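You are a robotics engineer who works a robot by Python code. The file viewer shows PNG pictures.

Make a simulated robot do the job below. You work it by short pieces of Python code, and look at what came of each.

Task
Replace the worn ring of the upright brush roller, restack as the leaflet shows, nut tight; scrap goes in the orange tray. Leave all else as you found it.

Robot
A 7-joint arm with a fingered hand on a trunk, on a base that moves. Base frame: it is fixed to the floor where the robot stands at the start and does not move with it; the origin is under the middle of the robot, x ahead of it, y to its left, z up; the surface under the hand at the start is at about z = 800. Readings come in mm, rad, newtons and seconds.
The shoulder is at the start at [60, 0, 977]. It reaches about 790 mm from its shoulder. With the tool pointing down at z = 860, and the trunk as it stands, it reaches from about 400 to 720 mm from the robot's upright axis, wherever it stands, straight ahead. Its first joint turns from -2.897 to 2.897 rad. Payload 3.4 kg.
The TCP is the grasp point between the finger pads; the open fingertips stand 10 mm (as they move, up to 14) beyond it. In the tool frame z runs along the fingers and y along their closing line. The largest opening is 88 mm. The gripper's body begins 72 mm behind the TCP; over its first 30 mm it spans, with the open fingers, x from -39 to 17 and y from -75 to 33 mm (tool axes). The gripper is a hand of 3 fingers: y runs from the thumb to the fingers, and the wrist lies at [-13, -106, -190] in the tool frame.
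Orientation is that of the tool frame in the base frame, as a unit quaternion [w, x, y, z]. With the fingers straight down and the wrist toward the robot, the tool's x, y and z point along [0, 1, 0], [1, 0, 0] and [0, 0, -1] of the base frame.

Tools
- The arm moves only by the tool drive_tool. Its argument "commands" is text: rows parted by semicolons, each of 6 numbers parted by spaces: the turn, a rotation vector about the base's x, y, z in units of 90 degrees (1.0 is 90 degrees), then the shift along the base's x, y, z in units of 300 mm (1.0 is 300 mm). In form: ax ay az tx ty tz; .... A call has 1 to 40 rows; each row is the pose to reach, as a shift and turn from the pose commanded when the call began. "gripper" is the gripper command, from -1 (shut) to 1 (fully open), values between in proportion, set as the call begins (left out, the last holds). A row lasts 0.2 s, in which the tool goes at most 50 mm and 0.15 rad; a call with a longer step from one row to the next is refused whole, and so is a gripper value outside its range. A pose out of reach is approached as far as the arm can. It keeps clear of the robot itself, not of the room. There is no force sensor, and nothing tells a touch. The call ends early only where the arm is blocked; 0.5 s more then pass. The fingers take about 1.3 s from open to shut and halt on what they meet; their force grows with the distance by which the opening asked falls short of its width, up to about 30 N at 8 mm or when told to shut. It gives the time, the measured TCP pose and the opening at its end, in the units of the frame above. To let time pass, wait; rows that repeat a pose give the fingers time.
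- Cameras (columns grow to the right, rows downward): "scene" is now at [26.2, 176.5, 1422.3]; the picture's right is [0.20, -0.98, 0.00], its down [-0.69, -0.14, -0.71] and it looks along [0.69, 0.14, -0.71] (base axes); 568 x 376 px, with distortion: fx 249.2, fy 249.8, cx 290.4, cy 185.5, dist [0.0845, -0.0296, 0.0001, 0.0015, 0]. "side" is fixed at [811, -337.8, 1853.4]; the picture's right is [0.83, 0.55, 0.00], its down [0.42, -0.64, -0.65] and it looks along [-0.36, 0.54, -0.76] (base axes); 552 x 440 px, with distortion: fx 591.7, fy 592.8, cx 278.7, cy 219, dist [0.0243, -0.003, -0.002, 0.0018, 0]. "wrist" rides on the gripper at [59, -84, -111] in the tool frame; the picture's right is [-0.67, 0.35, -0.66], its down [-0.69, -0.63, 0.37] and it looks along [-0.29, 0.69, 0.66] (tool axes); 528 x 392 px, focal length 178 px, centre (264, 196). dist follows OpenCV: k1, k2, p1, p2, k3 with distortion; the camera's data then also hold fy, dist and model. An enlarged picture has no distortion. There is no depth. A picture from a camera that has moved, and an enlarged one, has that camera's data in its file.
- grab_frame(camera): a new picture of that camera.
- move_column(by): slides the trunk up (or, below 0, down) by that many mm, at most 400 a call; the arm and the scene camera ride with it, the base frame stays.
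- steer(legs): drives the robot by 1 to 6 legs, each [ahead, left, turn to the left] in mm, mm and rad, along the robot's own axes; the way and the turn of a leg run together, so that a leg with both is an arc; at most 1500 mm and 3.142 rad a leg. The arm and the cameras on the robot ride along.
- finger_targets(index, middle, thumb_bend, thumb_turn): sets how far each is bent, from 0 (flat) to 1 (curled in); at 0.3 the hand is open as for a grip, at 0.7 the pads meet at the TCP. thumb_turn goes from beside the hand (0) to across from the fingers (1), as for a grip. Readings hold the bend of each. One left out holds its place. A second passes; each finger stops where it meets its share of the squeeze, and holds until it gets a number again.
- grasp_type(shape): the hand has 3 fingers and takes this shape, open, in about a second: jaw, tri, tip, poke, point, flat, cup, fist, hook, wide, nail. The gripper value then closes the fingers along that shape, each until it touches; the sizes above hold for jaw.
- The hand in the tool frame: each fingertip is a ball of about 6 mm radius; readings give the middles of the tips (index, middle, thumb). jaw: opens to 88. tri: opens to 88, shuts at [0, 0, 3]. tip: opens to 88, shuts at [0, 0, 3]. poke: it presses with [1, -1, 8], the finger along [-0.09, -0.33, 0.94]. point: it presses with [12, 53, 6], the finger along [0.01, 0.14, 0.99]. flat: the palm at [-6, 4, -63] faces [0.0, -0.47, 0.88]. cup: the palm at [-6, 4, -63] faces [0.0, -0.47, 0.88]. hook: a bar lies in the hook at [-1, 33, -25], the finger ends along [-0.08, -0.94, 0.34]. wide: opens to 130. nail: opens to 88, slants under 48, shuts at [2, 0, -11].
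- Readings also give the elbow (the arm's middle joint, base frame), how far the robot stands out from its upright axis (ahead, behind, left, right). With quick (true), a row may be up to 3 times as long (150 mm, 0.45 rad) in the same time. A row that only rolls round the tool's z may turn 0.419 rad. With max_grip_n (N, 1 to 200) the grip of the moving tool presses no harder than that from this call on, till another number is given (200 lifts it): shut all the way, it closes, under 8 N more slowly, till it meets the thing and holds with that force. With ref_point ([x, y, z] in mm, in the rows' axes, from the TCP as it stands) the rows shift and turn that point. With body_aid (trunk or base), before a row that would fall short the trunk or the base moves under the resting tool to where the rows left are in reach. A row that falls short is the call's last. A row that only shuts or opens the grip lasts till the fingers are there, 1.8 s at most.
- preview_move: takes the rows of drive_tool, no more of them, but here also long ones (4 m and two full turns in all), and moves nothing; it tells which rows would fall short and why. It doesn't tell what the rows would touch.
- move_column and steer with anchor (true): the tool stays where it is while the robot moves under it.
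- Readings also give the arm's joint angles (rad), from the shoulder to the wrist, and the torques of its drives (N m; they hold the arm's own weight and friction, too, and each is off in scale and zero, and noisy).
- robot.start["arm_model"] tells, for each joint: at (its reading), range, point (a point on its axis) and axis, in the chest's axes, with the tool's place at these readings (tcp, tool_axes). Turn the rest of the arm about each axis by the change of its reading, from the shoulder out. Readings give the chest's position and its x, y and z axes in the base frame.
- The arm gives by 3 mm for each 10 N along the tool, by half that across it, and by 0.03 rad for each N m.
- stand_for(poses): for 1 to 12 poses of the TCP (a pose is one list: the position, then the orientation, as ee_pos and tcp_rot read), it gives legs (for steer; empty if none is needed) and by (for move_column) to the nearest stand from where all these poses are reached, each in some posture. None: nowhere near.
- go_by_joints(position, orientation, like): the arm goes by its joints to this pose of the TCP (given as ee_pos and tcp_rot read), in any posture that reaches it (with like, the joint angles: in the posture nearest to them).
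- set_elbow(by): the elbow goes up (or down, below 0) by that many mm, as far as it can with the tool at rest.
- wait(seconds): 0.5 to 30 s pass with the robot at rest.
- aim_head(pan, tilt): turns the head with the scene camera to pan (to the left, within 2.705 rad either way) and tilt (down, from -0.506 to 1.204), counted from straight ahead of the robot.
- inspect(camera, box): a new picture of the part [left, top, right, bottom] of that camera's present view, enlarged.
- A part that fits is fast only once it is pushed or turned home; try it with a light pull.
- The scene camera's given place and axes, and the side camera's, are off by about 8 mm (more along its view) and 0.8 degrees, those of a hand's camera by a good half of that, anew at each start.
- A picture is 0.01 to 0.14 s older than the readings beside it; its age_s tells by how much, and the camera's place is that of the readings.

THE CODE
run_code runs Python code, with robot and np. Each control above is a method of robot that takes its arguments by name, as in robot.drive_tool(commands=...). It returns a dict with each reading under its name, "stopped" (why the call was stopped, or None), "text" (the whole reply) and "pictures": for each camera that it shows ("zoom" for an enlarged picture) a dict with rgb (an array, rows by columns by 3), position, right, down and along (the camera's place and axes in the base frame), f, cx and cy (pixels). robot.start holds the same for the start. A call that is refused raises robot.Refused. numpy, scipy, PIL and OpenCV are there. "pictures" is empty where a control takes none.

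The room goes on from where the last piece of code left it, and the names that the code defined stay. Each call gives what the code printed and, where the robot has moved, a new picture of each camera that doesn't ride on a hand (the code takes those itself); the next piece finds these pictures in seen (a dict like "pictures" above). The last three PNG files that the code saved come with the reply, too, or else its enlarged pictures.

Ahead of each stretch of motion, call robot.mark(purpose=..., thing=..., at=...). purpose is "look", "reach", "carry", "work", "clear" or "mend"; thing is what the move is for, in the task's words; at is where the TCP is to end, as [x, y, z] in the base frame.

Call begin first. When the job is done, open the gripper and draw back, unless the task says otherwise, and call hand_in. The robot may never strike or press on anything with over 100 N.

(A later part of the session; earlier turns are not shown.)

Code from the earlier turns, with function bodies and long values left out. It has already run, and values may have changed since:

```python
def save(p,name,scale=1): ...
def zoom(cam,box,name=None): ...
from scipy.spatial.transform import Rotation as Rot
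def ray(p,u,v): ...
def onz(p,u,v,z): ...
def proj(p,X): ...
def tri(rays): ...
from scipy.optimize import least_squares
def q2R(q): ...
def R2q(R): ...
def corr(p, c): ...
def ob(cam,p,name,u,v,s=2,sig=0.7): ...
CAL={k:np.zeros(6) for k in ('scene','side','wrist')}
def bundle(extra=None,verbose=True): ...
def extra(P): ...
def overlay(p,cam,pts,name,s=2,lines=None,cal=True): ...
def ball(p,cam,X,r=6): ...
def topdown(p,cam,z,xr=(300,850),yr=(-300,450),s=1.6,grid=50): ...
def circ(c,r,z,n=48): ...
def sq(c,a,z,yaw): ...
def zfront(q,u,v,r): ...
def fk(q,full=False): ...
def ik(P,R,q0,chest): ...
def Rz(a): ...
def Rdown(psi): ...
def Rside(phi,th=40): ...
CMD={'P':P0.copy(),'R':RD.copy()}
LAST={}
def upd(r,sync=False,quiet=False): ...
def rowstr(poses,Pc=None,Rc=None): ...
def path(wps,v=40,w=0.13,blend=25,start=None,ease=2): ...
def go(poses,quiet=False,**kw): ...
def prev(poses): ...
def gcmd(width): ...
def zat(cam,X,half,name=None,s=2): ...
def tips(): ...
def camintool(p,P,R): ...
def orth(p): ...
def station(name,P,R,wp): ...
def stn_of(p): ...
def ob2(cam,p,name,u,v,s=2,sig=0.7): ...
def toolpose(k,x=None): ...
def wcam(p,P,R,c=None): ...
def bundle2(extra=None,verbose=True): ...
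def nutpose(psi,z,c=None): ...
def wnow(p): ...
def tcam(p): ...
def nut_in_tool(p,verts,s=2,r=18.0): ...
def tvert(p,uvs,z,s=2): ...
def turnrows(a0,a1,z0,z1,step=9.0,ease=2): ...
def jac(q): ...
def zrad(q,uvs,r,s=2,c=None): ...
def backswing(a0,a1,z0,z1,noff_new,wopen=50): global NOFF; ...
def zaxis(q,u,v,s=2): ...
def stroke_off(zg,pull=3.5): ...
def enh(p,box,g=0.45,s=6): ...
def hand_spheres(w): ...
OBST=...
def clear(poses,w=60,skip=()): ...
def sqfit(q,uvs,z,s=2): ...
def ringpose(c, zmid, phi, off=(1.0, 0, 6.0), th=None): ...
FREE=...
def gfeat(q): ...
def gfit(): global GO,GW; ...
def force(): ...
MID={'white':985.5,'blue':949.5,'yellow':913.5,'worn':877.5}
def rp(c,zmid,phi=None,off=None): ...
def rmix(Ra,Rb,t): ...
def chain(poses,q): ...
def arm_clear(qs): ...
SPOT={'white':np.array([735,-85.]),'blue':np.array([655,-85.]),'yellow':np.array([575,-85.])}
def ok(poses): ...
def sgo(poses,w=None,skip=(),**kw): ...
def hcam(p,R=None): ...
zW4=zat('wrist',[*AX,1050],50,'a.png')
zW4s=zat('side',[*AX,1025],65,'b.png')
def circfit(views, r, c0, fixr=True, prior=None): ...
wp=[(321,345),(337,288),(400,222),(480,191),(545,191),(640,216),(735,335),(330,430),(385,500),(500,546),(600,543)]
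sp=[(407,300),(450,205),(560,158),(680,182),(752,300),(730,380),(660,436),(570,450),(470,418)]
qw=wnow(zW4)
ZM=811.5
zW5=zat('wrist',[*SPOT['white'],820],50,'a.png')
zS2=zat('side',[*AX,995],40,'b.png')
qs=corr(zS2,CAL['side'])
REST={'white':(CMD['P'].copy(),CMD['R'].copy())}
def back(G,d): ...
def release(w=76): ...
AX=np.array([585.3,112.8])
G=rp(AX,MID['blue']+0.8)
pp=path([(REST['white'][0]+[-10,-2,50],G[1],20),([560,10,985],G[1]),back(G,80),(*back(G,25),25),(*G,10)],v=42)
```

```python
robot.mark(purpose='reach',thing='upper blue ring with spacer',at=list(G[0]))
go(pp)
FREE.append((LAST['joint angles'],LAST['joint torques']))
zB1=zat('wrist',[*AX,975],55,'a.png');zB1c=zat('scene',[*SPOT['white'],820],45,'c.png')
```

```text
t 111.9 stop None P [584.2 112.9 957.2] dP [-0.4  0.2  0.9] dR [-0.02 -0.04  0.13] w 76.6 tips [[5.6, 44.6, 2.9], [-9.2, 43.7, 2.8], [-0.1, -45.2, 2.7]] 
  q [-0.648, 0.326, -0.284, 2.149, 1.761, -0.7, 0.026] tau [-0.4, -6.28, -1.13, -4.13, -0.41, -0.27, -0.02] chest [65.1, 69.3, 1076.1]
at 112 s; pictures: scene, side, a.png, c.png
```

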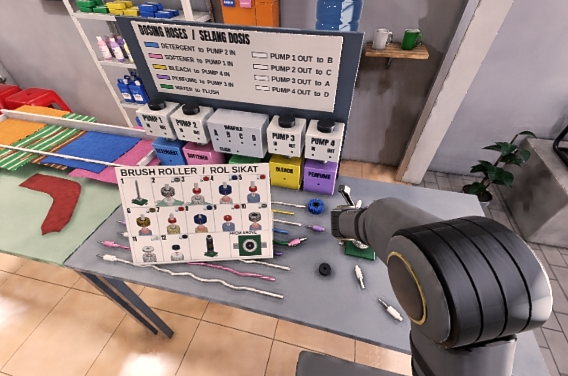

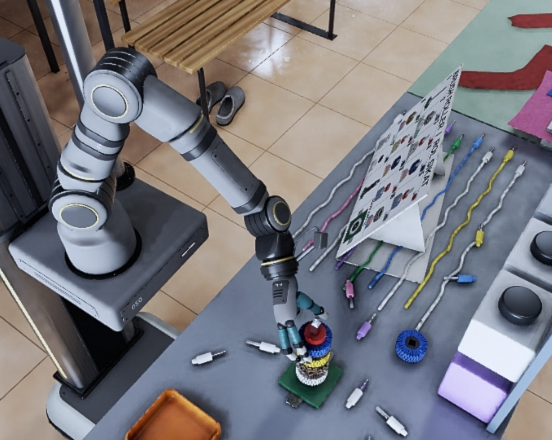

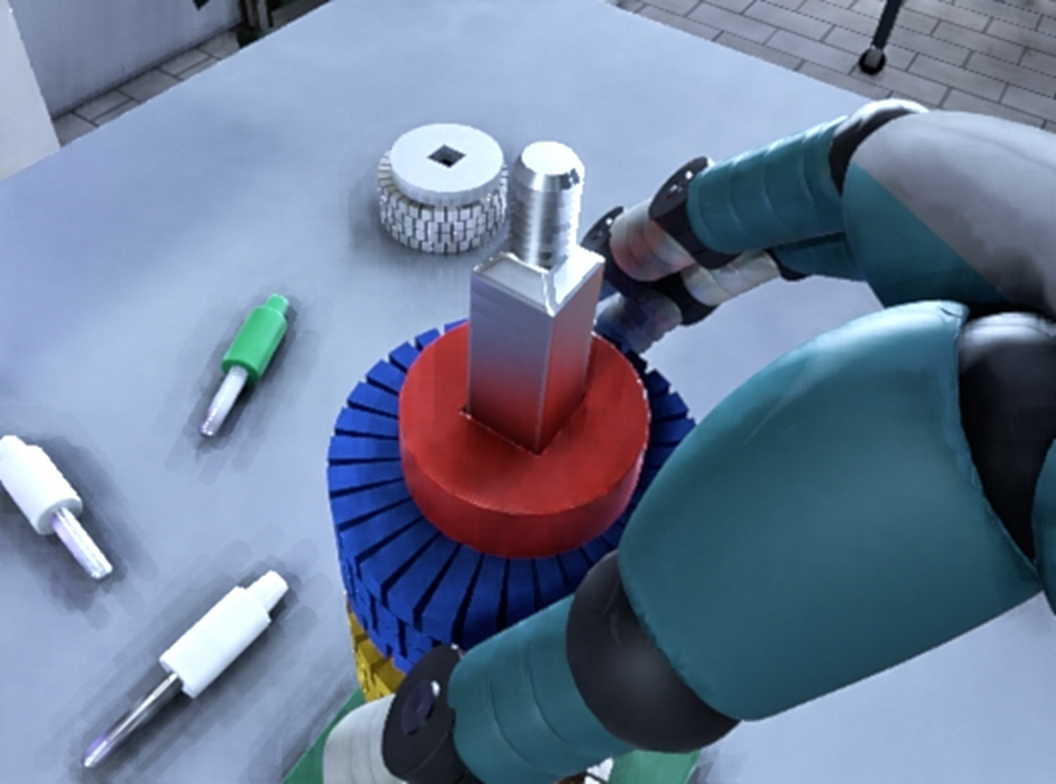

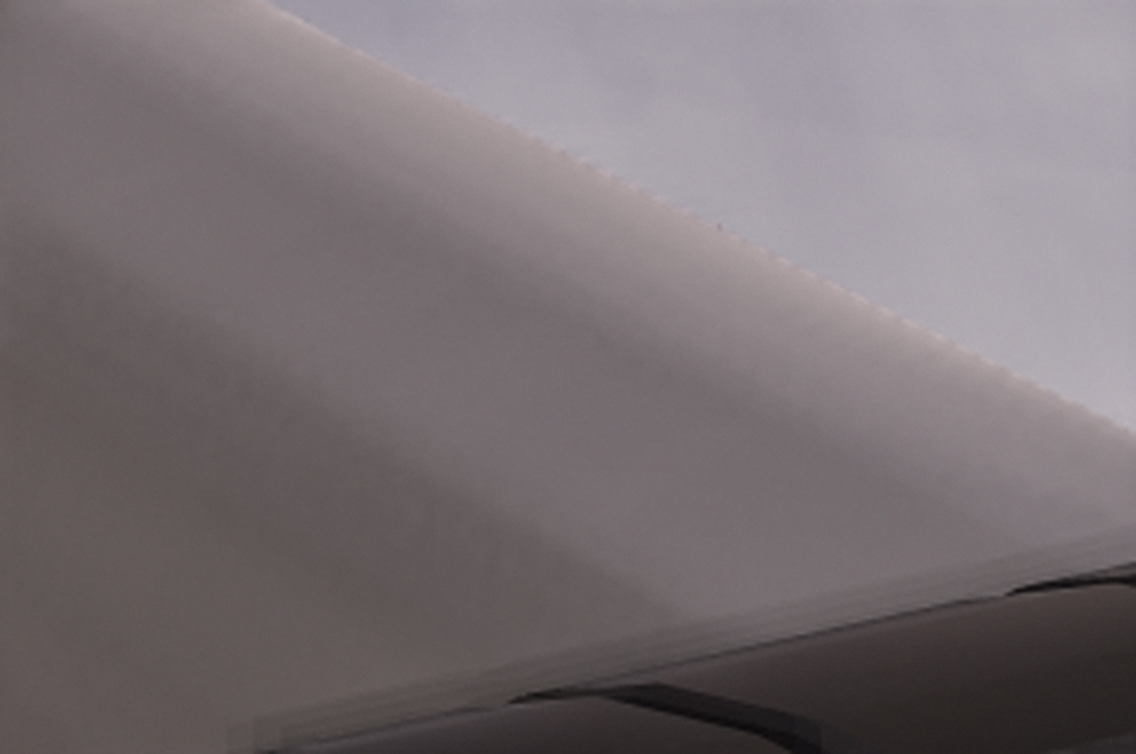

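```python
SYAW=-2.3
def cor(a,z,k,c=None,yaw=None):
    c=AX if c is None else c;t=np.radians((SYAW if yaw is None else yaw)+{'fl':45,'nl':135,'nr':225,'fr':315}[k]);return np.array([c[0]+a/np.sqrt(2)*np.cos(t),c[1]+a/np.sqrt(2)*np.sin(t),z])
def handpos(p,pairs):
    q=hcam(p)
    def res(x): return np.concatenate([proj(q,np.array(X)-x)[0]*2-uv for X,uv in pairs])
    s=least_squares(res,np.array(LAST['ee_pos'],float));print('hand at',s.x.round(2),'cmd',CMD['P'].round(2),'res',s.fun.round(0));return s.x
handpos(zB1,[([*AX,1017.2],(549,160)),(cor(12,1001,'fl'),(473,273)),(cor(12,1001,'nl'),(552,316)),(cor(12,1001,'nr'),(604,259)),(cor(13,973.5,'fl'),(459,411)),(cor(13,973.5,'nl'),(538,455))])
print(onz(wnow(zB1),447/2,155/2,831.5))
```

```text
hand at [584.71 113.75 956.96] cmd [584.61 112.68 956.3 ] res [-0.  1. -3. -1.  1. -1. -0.  0.  2.  0. -0.  1.]
[735.46285669 -88.3492387  831.5       ]
at 112 s; pictures: none, as the robot has not moved
```

```python
AXC=AX+[0,-1.2]   # commanded axis
go([rp(AXC,MID['blue']+0.2)],gripper=-1,max_grip_n=14);print(force())
zB2=zat('wrist',[*AX,975],55,'a.png')
robot.mark(purpose='carry',thing='upper blue ring with spacer',at=list(rp(SPOT['blue'],811)[0]))
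sgo(path([rp(AXC,1042)],v=11));print(force())
zB3=zat('wrist',[*AX,1055],50,'b.png');zB3s=zat('side',[*AX,1025],65,'c.png')
```

```text
t 112.7 stop None P [584.1 112.4 954.7] dP [-0.5  0.9 -1. ] dR [-0.02 -0.04  0.13] w 60.6 tips [[5.8, 33.4, 1.6], [-8.2, 33.9, 2.5], [1.1, -37.0, 2.8]] 
  q [-0.646, 0.326, -0.286, 2.15, 1.758, -0.698, 0.028] tau [-0.58, -6.15, -0.9, -3.55, -0.34, -0.35, -0.01] chest [65.1, 69.2, 1076.1]
(array([ 0.8, -0.1,  0.2]), array([-0.2 ,  0.35,  0.15,  0.49, -0.01, -0.03, -0.  ]))
t 115.4 stop None P [ 582.9  111.2 1048.4] dP [-1.7 -0.3  0.4] dR [-0.02 -0.04  0.13] w 51.2 tips [[5.0, 29.7, 3.3], [-9.1, 30.4, 3.0], [0.4, -34.6, 3.1]] 
  q [-0.618, 0.094, -0.25, 2.08, 1.988, -0.829, -0.36] tau [-0.04, -5.98, -0.59, -4.98, -0.48, -0.19, -0.07] chest [65.0, 69.2, 1076.1]
(array([ 1. ,  0.1, -1. ]), array([ 0.34, -0.72,  0.01, -0.22, -0.04, -0.06, -0.06]))
at 115 s; pictures: scene, side, a.png, b.png, c.png
```

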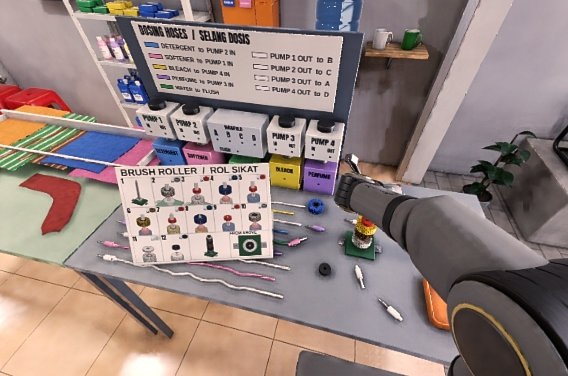

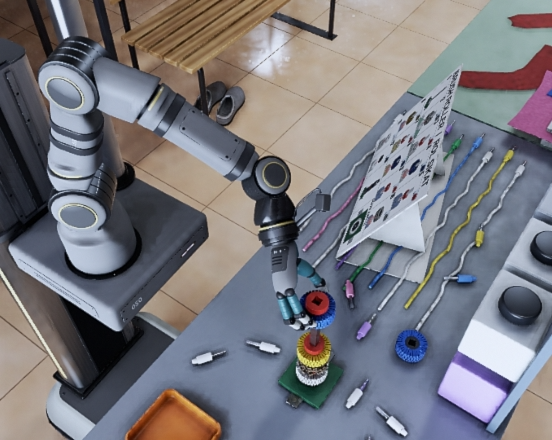

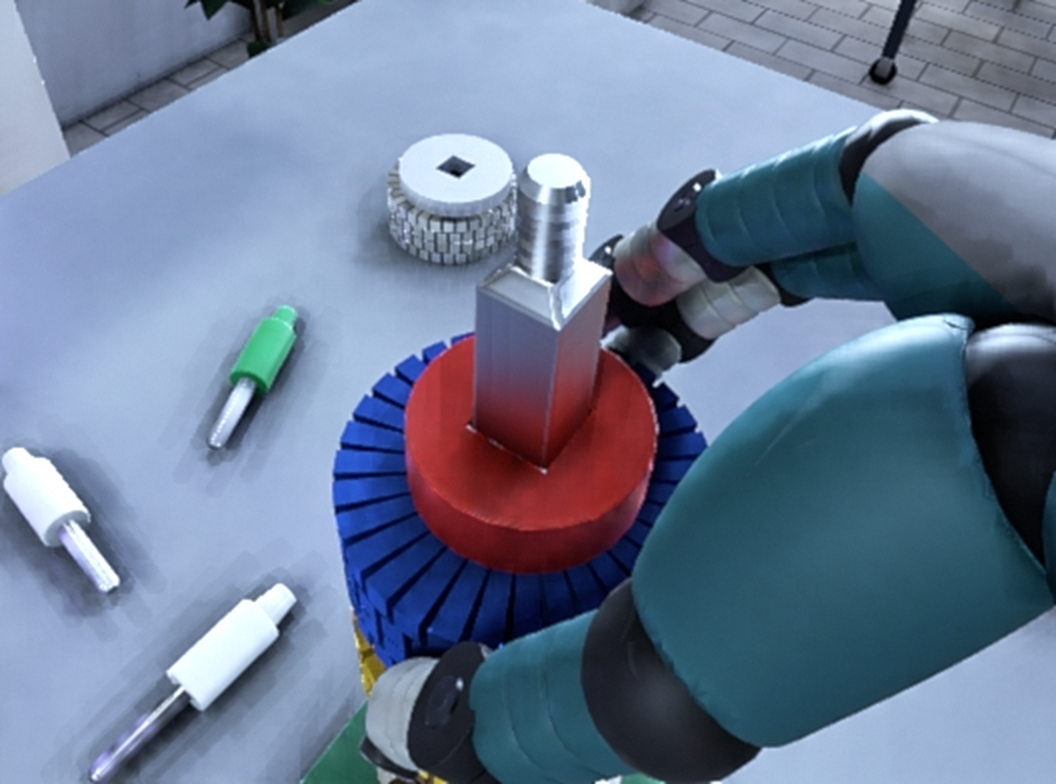

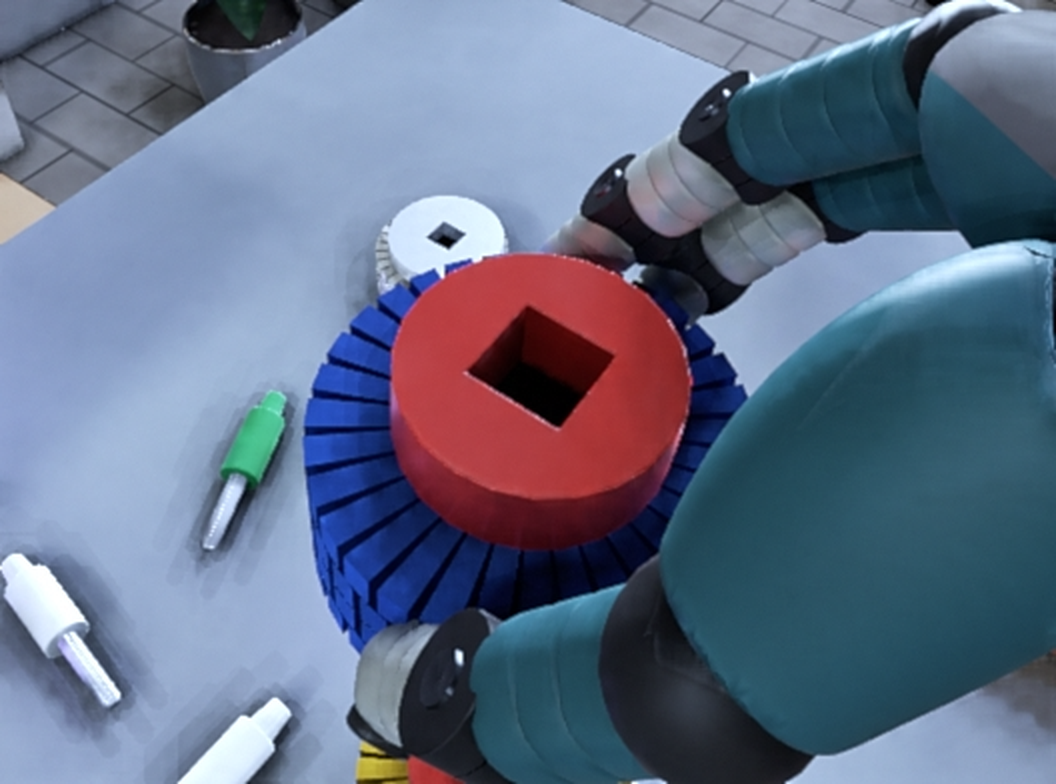

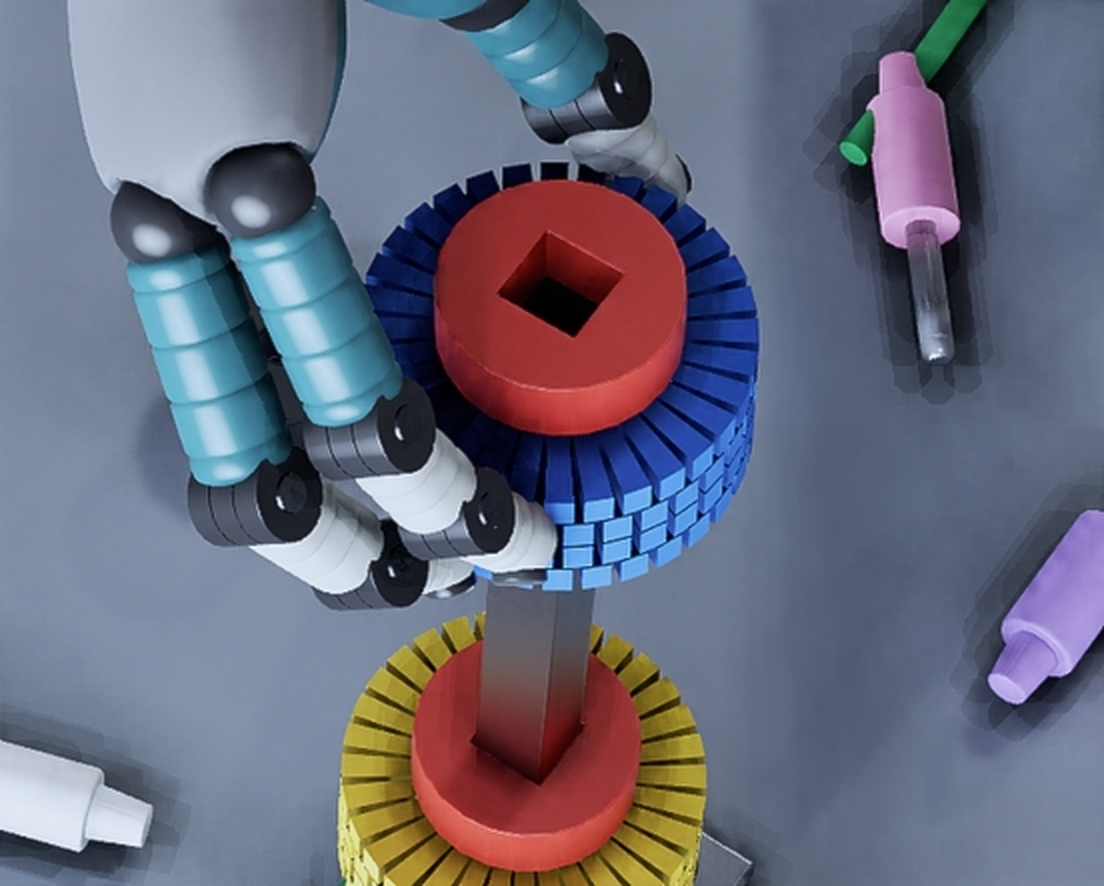

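```python
print('spacer rel',sqfit(hcam(zB3),[(468,373),(560,428),(614,356),(527,306)],18))
OBST['roller']=('cyl',585.3,112.8,29,926);OBST['sp']=('cyl',585.3,112.8,18,938)
pp=path([rp([625,10],1040),rp(SPOT['blue'],900),(*rp(SPOT['blue'],826),25),(*rp(SPOT['blue'],ZM+0.3),4)],v=32,ease=3)
sgo(pp,52)
print(force())
zB4=zat('wrist',[*SPOT['blue'],825],50,'a.png')
```

```text
spacer rel (array([-0.57,  1.02, 18.  ]), [(13.04, -2.8), (12.57, -1.2), (12.96, -3.7), (12.78, -1.6)])
clear {'table': (4.0, 18, 1), 'stud': (22.2, 1, 2), 'tray': (47.8, 18, 14), 'white': (39.9, 14, 0)}
t 119.5 stop None P [654.9 -84.7 819.5] dP [0.6 0.4 1.7] dR [-0.02 -0.04  0.13] w 51.7 tips [[3.6, 29.3, 3.5], [-9.1, 30.4, 3.0], [0.3, -34.0, 3.1]] 
  q [-0.026, 0.887, -0.246, 1.822, 0.759, -0.443, 0.75] tau [-0.06, -9.82, -1.5, -3.29, -0.14, -0.62, -0.01] chest [65.4, 70.4, 1077.7]
(array([-0.1,  0.2,  0.2]), array([ 0.32,  0.12,  0.2 ,  0.18, -0.05, -0.08, -0.  ]))
at 119 s; pictures: scene, side, a.png
```

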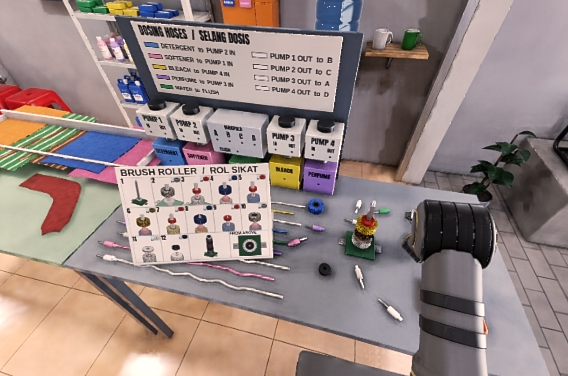

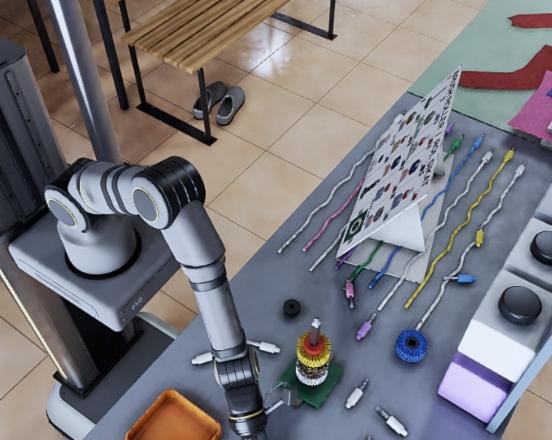

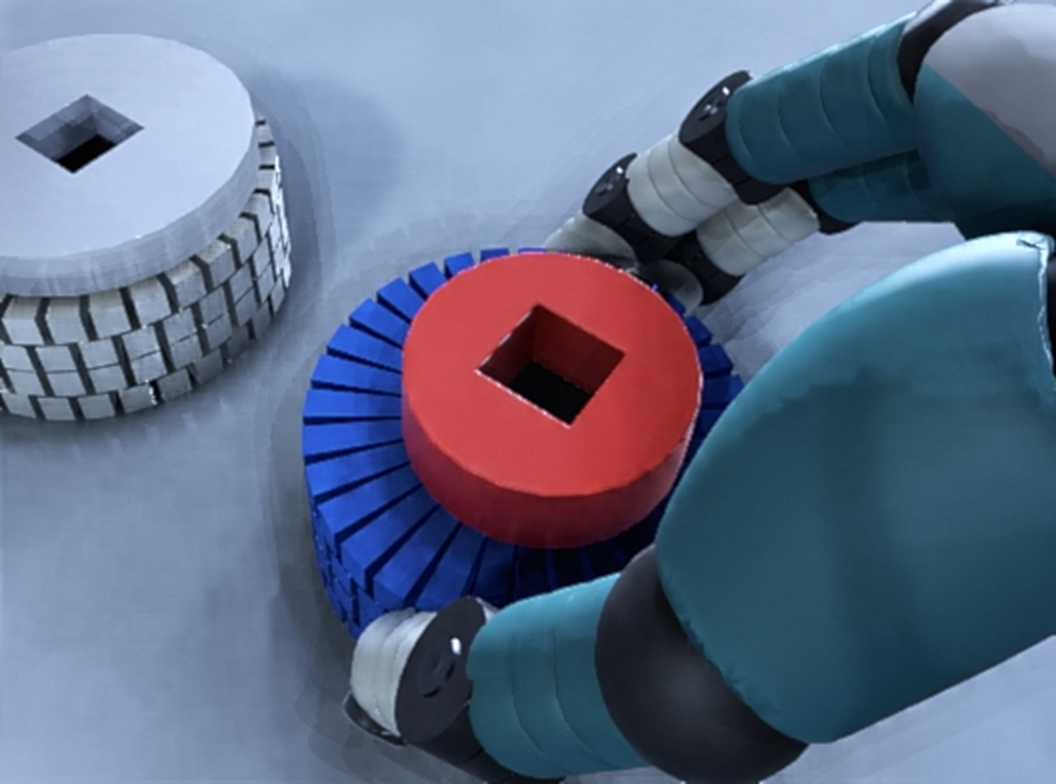

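```python
print('spacer rel',sqfit(hcam(zB4),[(475,371),(571,426),(626,354),(538,304)],18))
REST['blue']=(CMD['P'].copy(),CMD['R'].copy())
robot.mark(purpose='clear',thing='upper blue ring with spacer',at=list(REST['blue'][0]+[-10,-2,50]))
release()
zB5=zat('wrist',[*SPOT['blue'],825],50,'a.png');FREE.append((LAST['joint angles'],LAST['joint torques']))
print('spacer rel',)
OBST['blue']=('cyl',*SPOT['blue'],29,836)
G=rp(AXC,MID['yellow']+0.2)
pp=path([(REST['blue'][0]+[-10,-2,50],G[1],20),([535,20,950],G[1]),back(G,85),(*back(G,25),25),(*G,10)],v=42)
clear(pp,76);assert ok(pp)
robot.mark(purpose='reach',thing='yellow ring with spacer',at=list(G[0]))
go(pp)
FREE.append((LAST['joint angles'],LAST['joint torques']))
zY1=zat('wrist',[*AX,965],70,'b.png')
```

```text
spacer rel (array([-2.45,  0.99, 18.  ]), [(13.37, -1.6), (12.67, -2.2), (13.01, -3.4), (13.09, -3.8)])
spacer rel
clear {'table': (8.9, 0, 1), 'roller': (6.8, 14, 2), 'stud': (21.0, 15, 7), 'tray': (51.9, 0, 14), 'white': (44.6, 0, 0), 'sp': (17.8, 14, 2), 'blue': (8.0, 0, 2)}
t 124.4 stop None P [585.6 112.2 919.2] dP [ 1.   0.7 -0.5] dR [ 0.02 -0.03  0.02] w 76.2 tips [[5.4, 42.6, 4.3], [-8.6, 44.6, 3.6], [0.3, -45.6, 3.6]] 
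  q [-0.559, 0.429, -0.195, 2.149, 1.632, -0.698, 0.192] tau [-0.37, -6.85, -1.09, -3.68, -0.38, -0.29, 0.01] chest [65.1, 70.9, 1077.7]
at 124 s; pictures: scene, side, a.png, b.png
```

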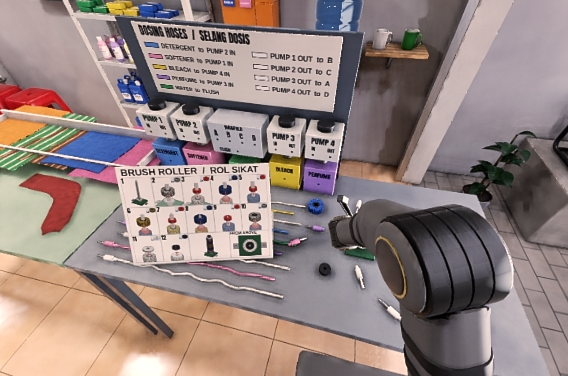

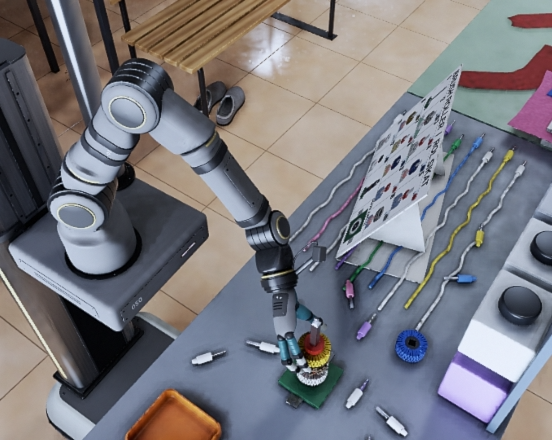

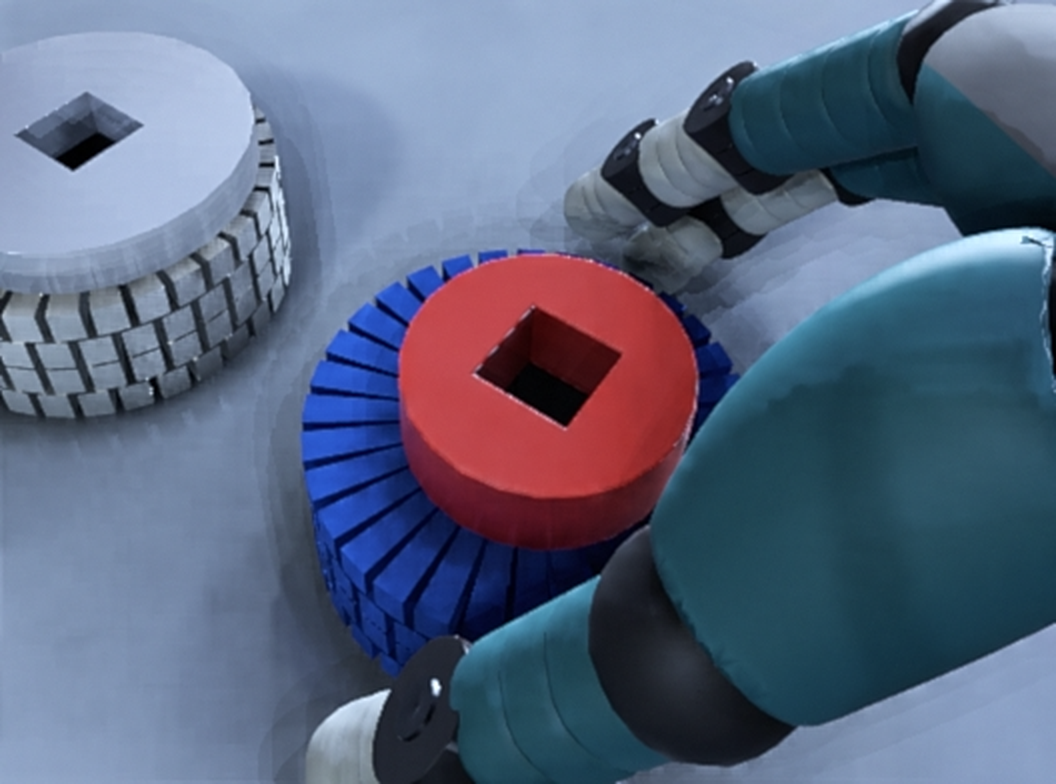

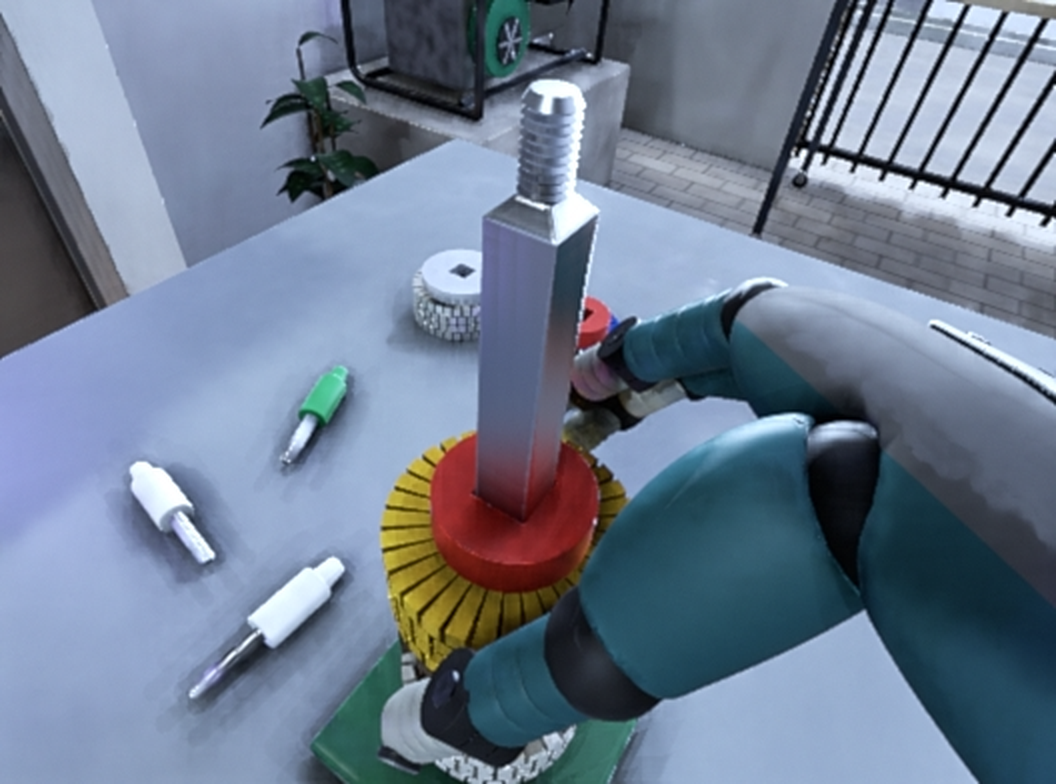

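```python
hp=handpos(zY1,[([*AX,1017.2],(553,89)),(cor(12,1001,'fl'),(484,217)),(cor(12,1001,'nl'),(554,243)),(cor(12,1001,'nr'),(599,211)),(cor(13,937.5,'fl'),(471,493)),(cor(13,937.5,'nl'),(524,521))])
assert np.linalg.norm(hp[:2]-[584.6,112.0])<1.3
go([(CMD['P'],CMD['R'])],gripper=-1,max_grip_n=14);print(force())
def zhand(name=None):
    z=zoom('wrist',[205,160,345,264])
    if name: save(z,name,2)
    return z
zY2=zhand('a.png')
robot.mark(purpose='carry',thing='yellow ring with spacer',at=list(rp(SPOT['yellow'],811)[0]))
sgo(path([rp(AXC,1040)],v=13));print(force())
zY3=zhand('b.png');zY3s=zat('side',[*AX,1025],65,'c.png')
```

```text
hand at [585.14 112.59 920.93] cmd [584.61 111.48 919.7 ] res [ 0.  2. -2. -2.  2.  0. -1. -1.  0. -1. -1.  2.]
t 126.1 stop None P [585.5 112.4 919.1] dP [ 0.9  0.9 -0.6] dR [-0.02 -0.04  0.13] w 52.3 tips [[4.7, 30.1, 3.1], [-9.0, 31.9, 2.7], [0.5, -33.4, 2.9]] 
  q [-0.559, 0.429, -0.195, 2.149, 1.632, -0.698, 0.194] tau [-0.75, -6.88, -0.82, -3.43, -0.19, -0.45, 0.0] chest [65.0, 70.9, 1077.7]
(array([ 1.6, -0.3, -0.5]), array([-0.37,  0.3 ,  0.22,  0.28,  0.1 , -0.06,  0.01]))
t 129.0 stop None P [ 584.9  112.9 1046.8] dP [0.3 1.4 0.8] dR [-0.02 -0.04  0.13] w 51.9 tips [[4.6, 30.9, 3.4], [-10.1, 31.2, 3.5], [-0.6, -32.2, 2.6]] 
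  q [-0.518, 0.101, -0.147, 2.077, 1.974, -0.833, -0.349] tau [-0.37, -6.33, -0.55, -4.43, -0.51, -0.19, 0.01] chest [64.9, 70.8, 1077.7]
(array([ 1.3, -0. , -1.2]), array([ 0.01, -0.86,  0.01,  0.32, -0.07, -0.06,  0.02]))
at 129 s; pictures: scene, side, a.png, b.png, c.png
```

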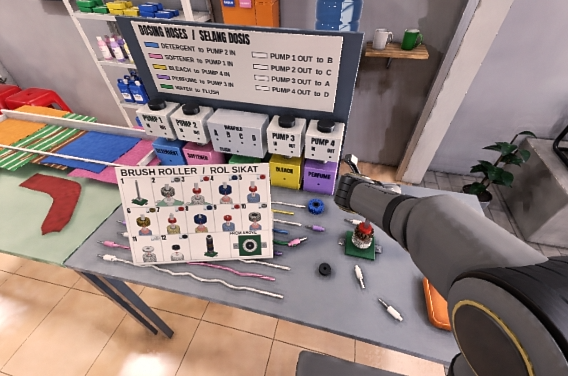

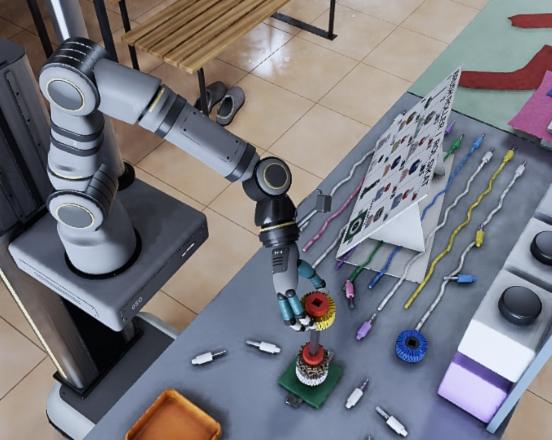

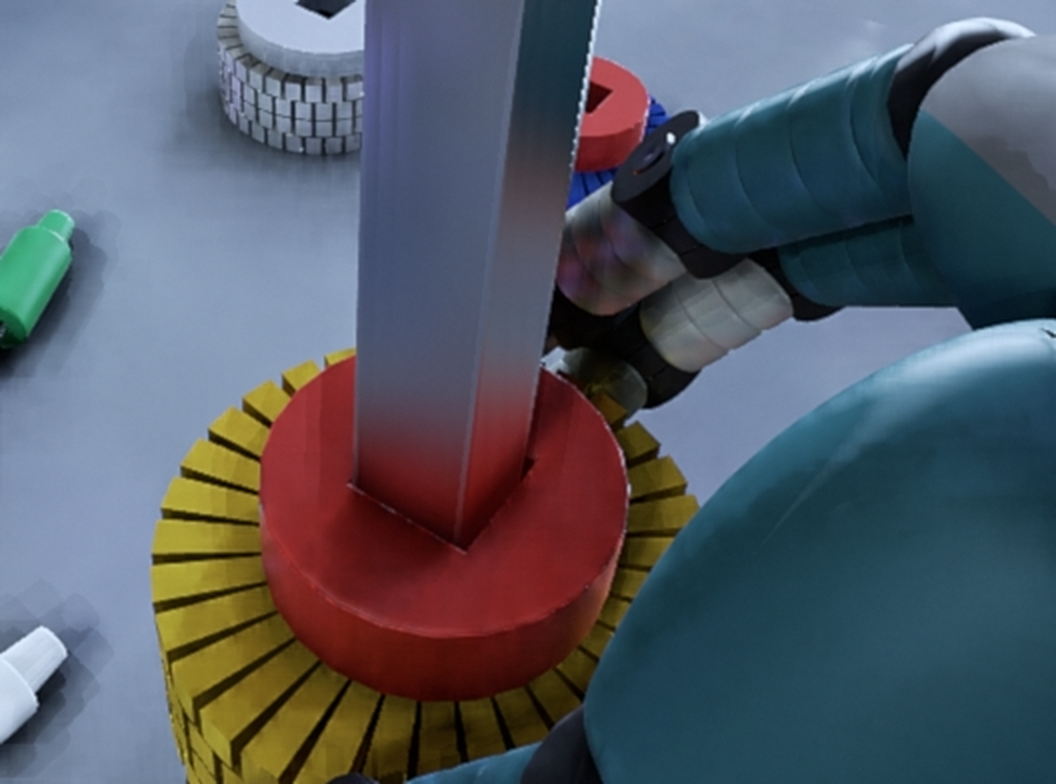

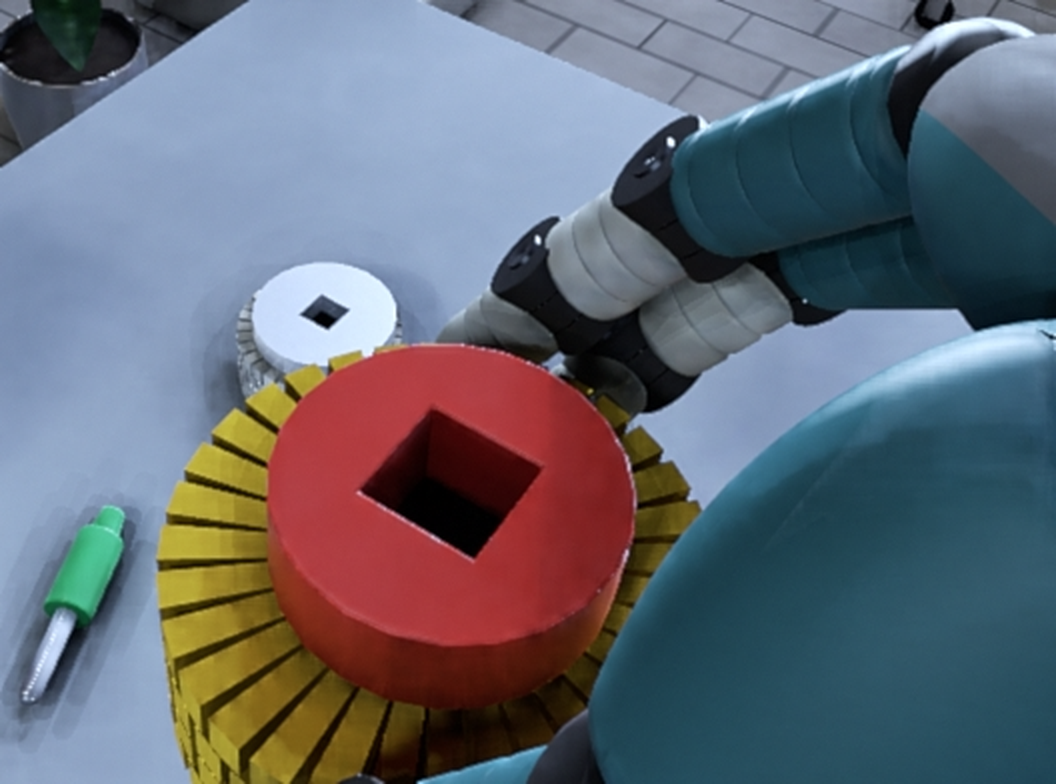

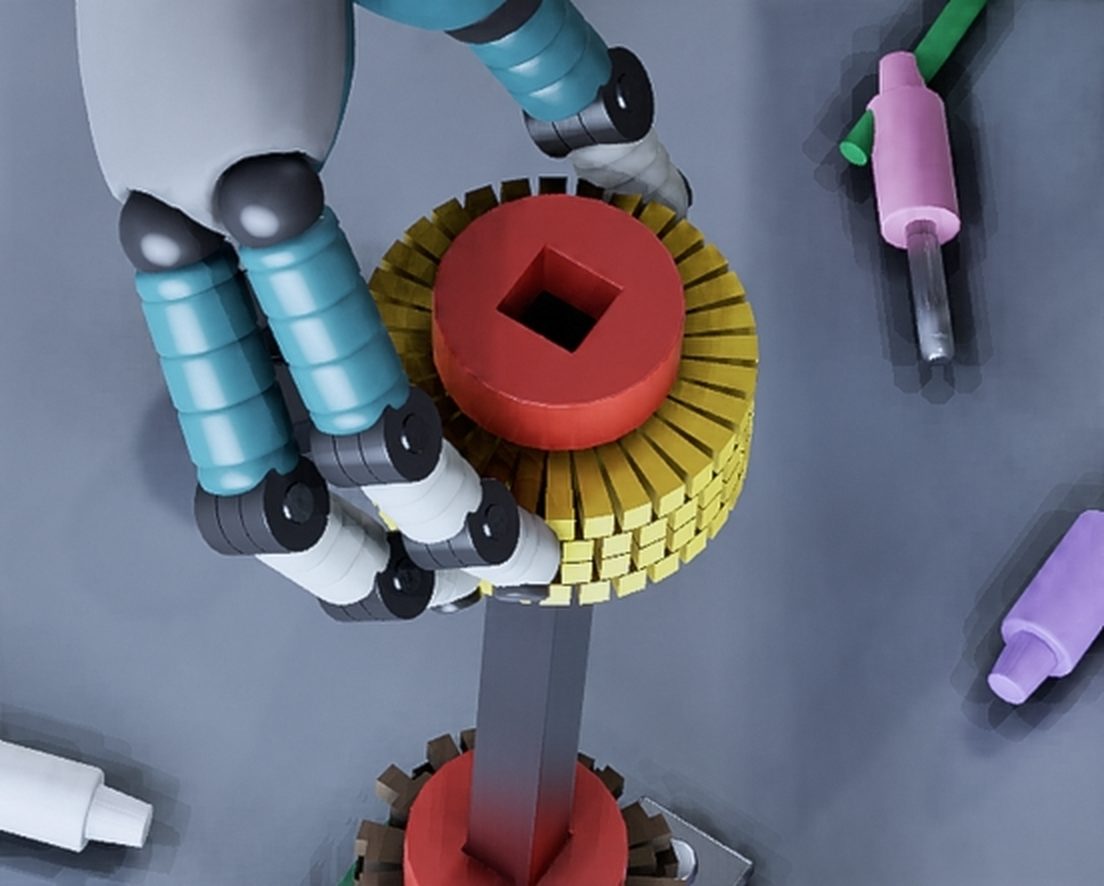

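```python
OBST['roller']=('cyl',585.3,112.8,29,890);OBST['sp']=('cyl',585.3,112.8,18,902)
pp=path([rp([595,5],1038),rp(SPOT['yellow'],900),(*rp(SPOT['yellow'],818),25)],v=32,ease=4)
sgo(pp,52)
zY4=zhand('a.png')
go(path([rp(SPOT['yellow'],ZM)],v=4,ease=1));print(force())
zY5=zhand('b.png')
```

```text
clear {'table': (10.2, 15, 1), 'stud': (19.8, 2, 2), 'tray': (24.6, 15, 8), 'blue': (39.9, 13, 0)}
t 132.7 stop None P [574.2 -85.4 823.3] dP [-0.1 -0.3 -0.7] dR [-0.02 -0.04  0.13] w 51.6 tips [[4.5, 29.5, 4.0], [-10.1, 31.2, 3.5], [-0.5, -33.1, 3.1]] 
  q [0.033, 0.721, -0.206, 2.169, 0.525, -0.618, 0.935] tau [-0.15, -8.38, -1.3, -2.64, -0.03, -0.63, -0.03] chest [64.3, 68.9, 1075.8]
t 133.6 stop None P [576.1 -85.7 818. ] dP [ 1.8 -0.6  0.5] dR [ 0.02 -0.03  0.02] w 52.0 tips [[4.5, 29.5, 4.0], [-9.4, 31.2, 3.2], [-0.5, -33.1, 3.1]] 
  q [0.038, 0.744, -0.202, 2.157, 0.522, -0.628, 0.944] tau [0.1, -7.47, -0.96, -2.02, -0.13, -0.39, -0.05] chest [64.2, 68.9, 1075.9]
(array([0.3, 0.1, 1.6]), array([ 0.48,  1.04,  0.35,  0.77, -0.08,  0.16, -0.04]))
at 134 s; pictures: scene, side, a.png, b.png
```

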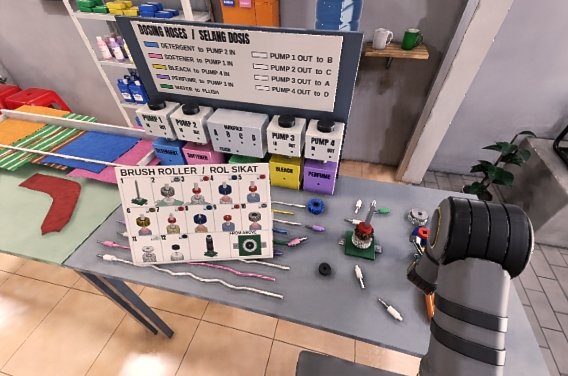

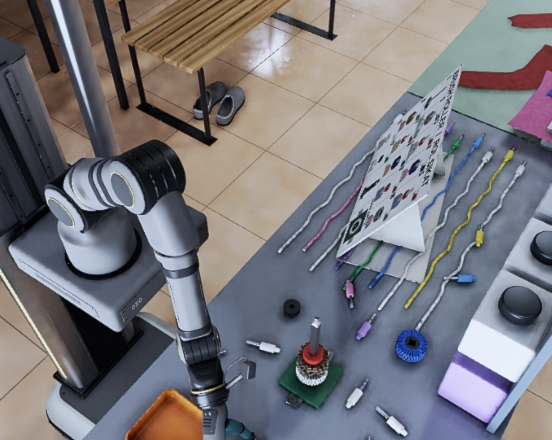

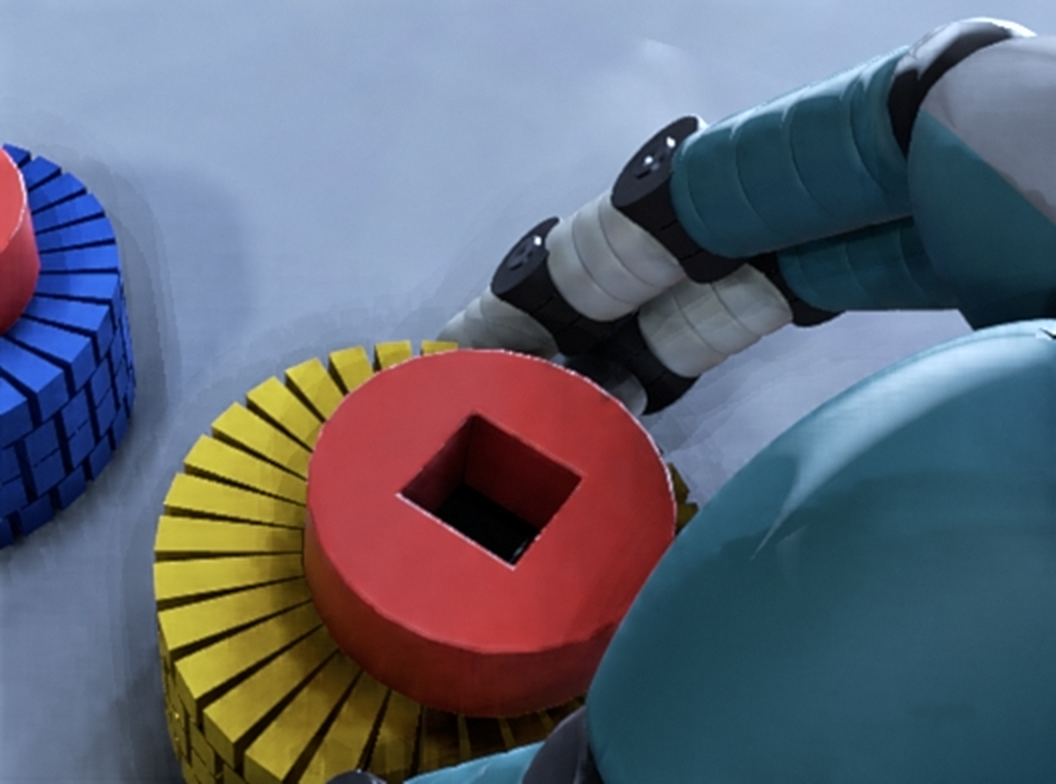

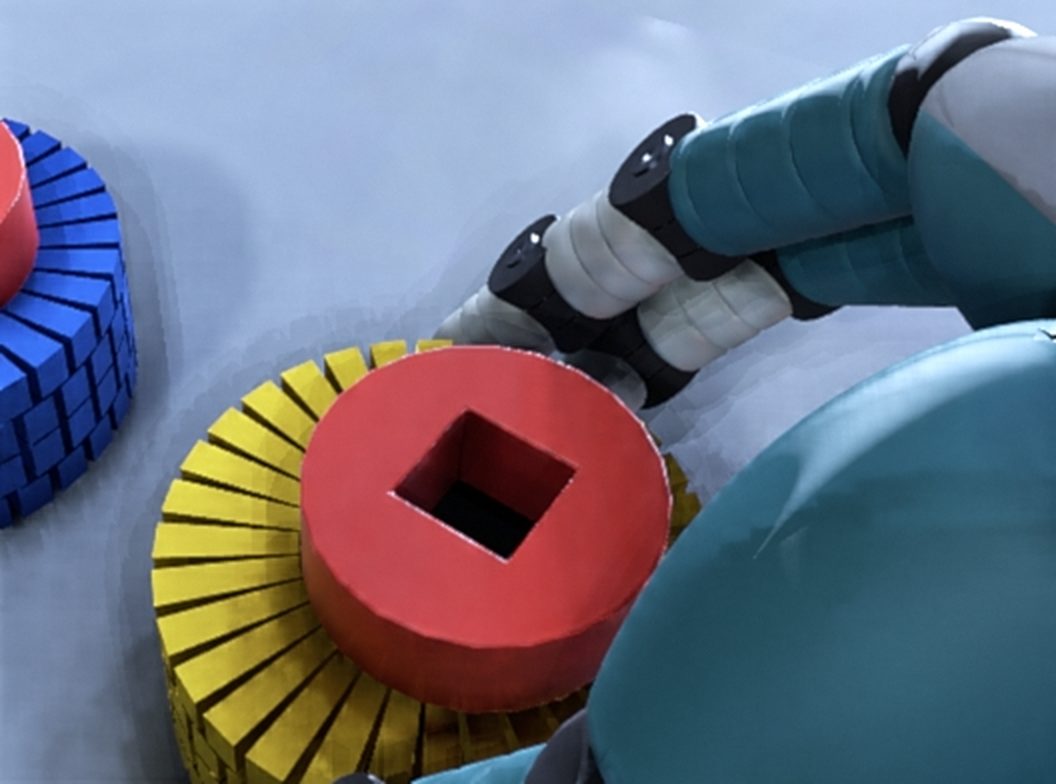

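```python
print('before',sqfit(hcam(zY3),[(358,492),(474,561),(545,467),(433,406)],18),'after',sqfit(hcam(zY4),[(397,495),(513,568),(583,479),(474,413)],18))
REST['yellow']=(CMD['P'].copy(),CMD['R'].copy())
robot.mark(purpose='clear',thing='yellow ring with spacer',at=list(REST['yellow'][0]+[0,0,50]))
release()
zY6=zhand('a.png');FREE.append((LAST['joint angles'],LAST['joint torques']))
OBST['yellow']=('cyl',*SPOT['yellow'],29,836)
SOFF=(1.9,0,3.0)
G=rp(AXC,895.5,off=SOFF)
pp=path([(REST['yellow'][0]+[-5,0,50],G[1],20),([530,20,935],G[1]),back(G,85)],v=42)
clear(pp,76);assert ok(pp)
robot.mark(purpose='reach',thing='spacer above the worn ring',at=list(G[0]))
go(pp)
r=robot.grasp_type(shape='tip');upd(r);print(r['text'])
zA1=zat('wrist',CMD['P'],80,'b.png');zA1s=zat('side',CMD['P']+[0,0,10],70,'c.png')
```

```text
before (array([-1.89,  0.86, 18.  ]), [(13.11, -2.7), (13.21, -1.9), (13.13, -2.3), (13.12, -1.8)]) after (array([-5.47, -0.47, 18.  ]), [(13.23, -4.6), (12.69, -3.8), (13.05, -5.7), (12.94, -4.7)])
clear {'table': (8.6, 0, 1), 'roller': (55.3, 6, 2), 'stud': (46.1, 7, 2), 'tray': (23.0, 0, 8), 'sp': (56.7, 6, 2), 'blue': (44.1, 0, 0), 'yellow': (7.9, 1, 0)}
t 138.2 stop None P [531.7 101.1 962.5] dP [ 2.1 -0.7 -1.1] dR [-0.03  0.07  0.13] w 77.6 tips [[5.3, 45.0, 4.5], [-8.9, 43.7, 2.3], [-0.1, -45.0, 2.9]] 
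  q [-0.513, 0.14, -0.105, 2.368, 1.682, -0.773, 0.105] tau [0.01, -4.89, -0.83, -3.79, -0.41, -0.28, -0.08] chest [63.9, 69.3, 1075.8]
t 139.1 stop None P [531.9 100.7 962.5] dP [ 2.3 -1.1 -1.1] dR [-0.03  0.07  0.13] w 82.2 tips [[0.5, 49.2, 1.5], [-8.1, -1.5, -37.7], [0.7, -49.5, 1.0]] 
  q [-0.513, 0.14, -0.106, 2.368, 1.682, -0.773, 0.105] tau [-0.27, -5.31, -0.52, -3.66, -0.34, -0.37, -0.05] chest [64.0, 69.3, 1075.8]
t: 139.1
ee_pos: [531.9, 100.7, 962.5]
tcp_rot: [-0.03, 0.936, 0.083, 0.34]
grip_width: 82.2
shape: tip
bend: [0.31, 0.92, 0.3, 0.97]
fingertips: [[0.5, 49.2, 1.5], [-8.1, -1.5, -37.7], [0.7, -49.5, 1.0]]
joint angles: [-0.513, 0.14, -0.106, 2.368, 1.682, -0.773, 0.105]
joint torques: [-0.27, -5.31, -0.52, -3.66, -0.34, -0.37, -0.05]
elbow: [186.4, 100.7, 1327.6]
trunk travel left (down, up): [-550.0, 40.0]
robot x, y, heading: [65.0, 66.7, -0.0]
stands out: [485.0, 279.0, 279.0, 279.0]
chest position: [64.0, 69.3, 1075.8]
chest axes: [[1.0, -0.0018, 0.0004], [0.0018, 1.0, -0.0007], [-0.0004, 0.0007, 1.0]]
head pan, tilt: [0.199, 0.785]
at 139 s; pictures: scene, side, a.png, b.png, c.png
```

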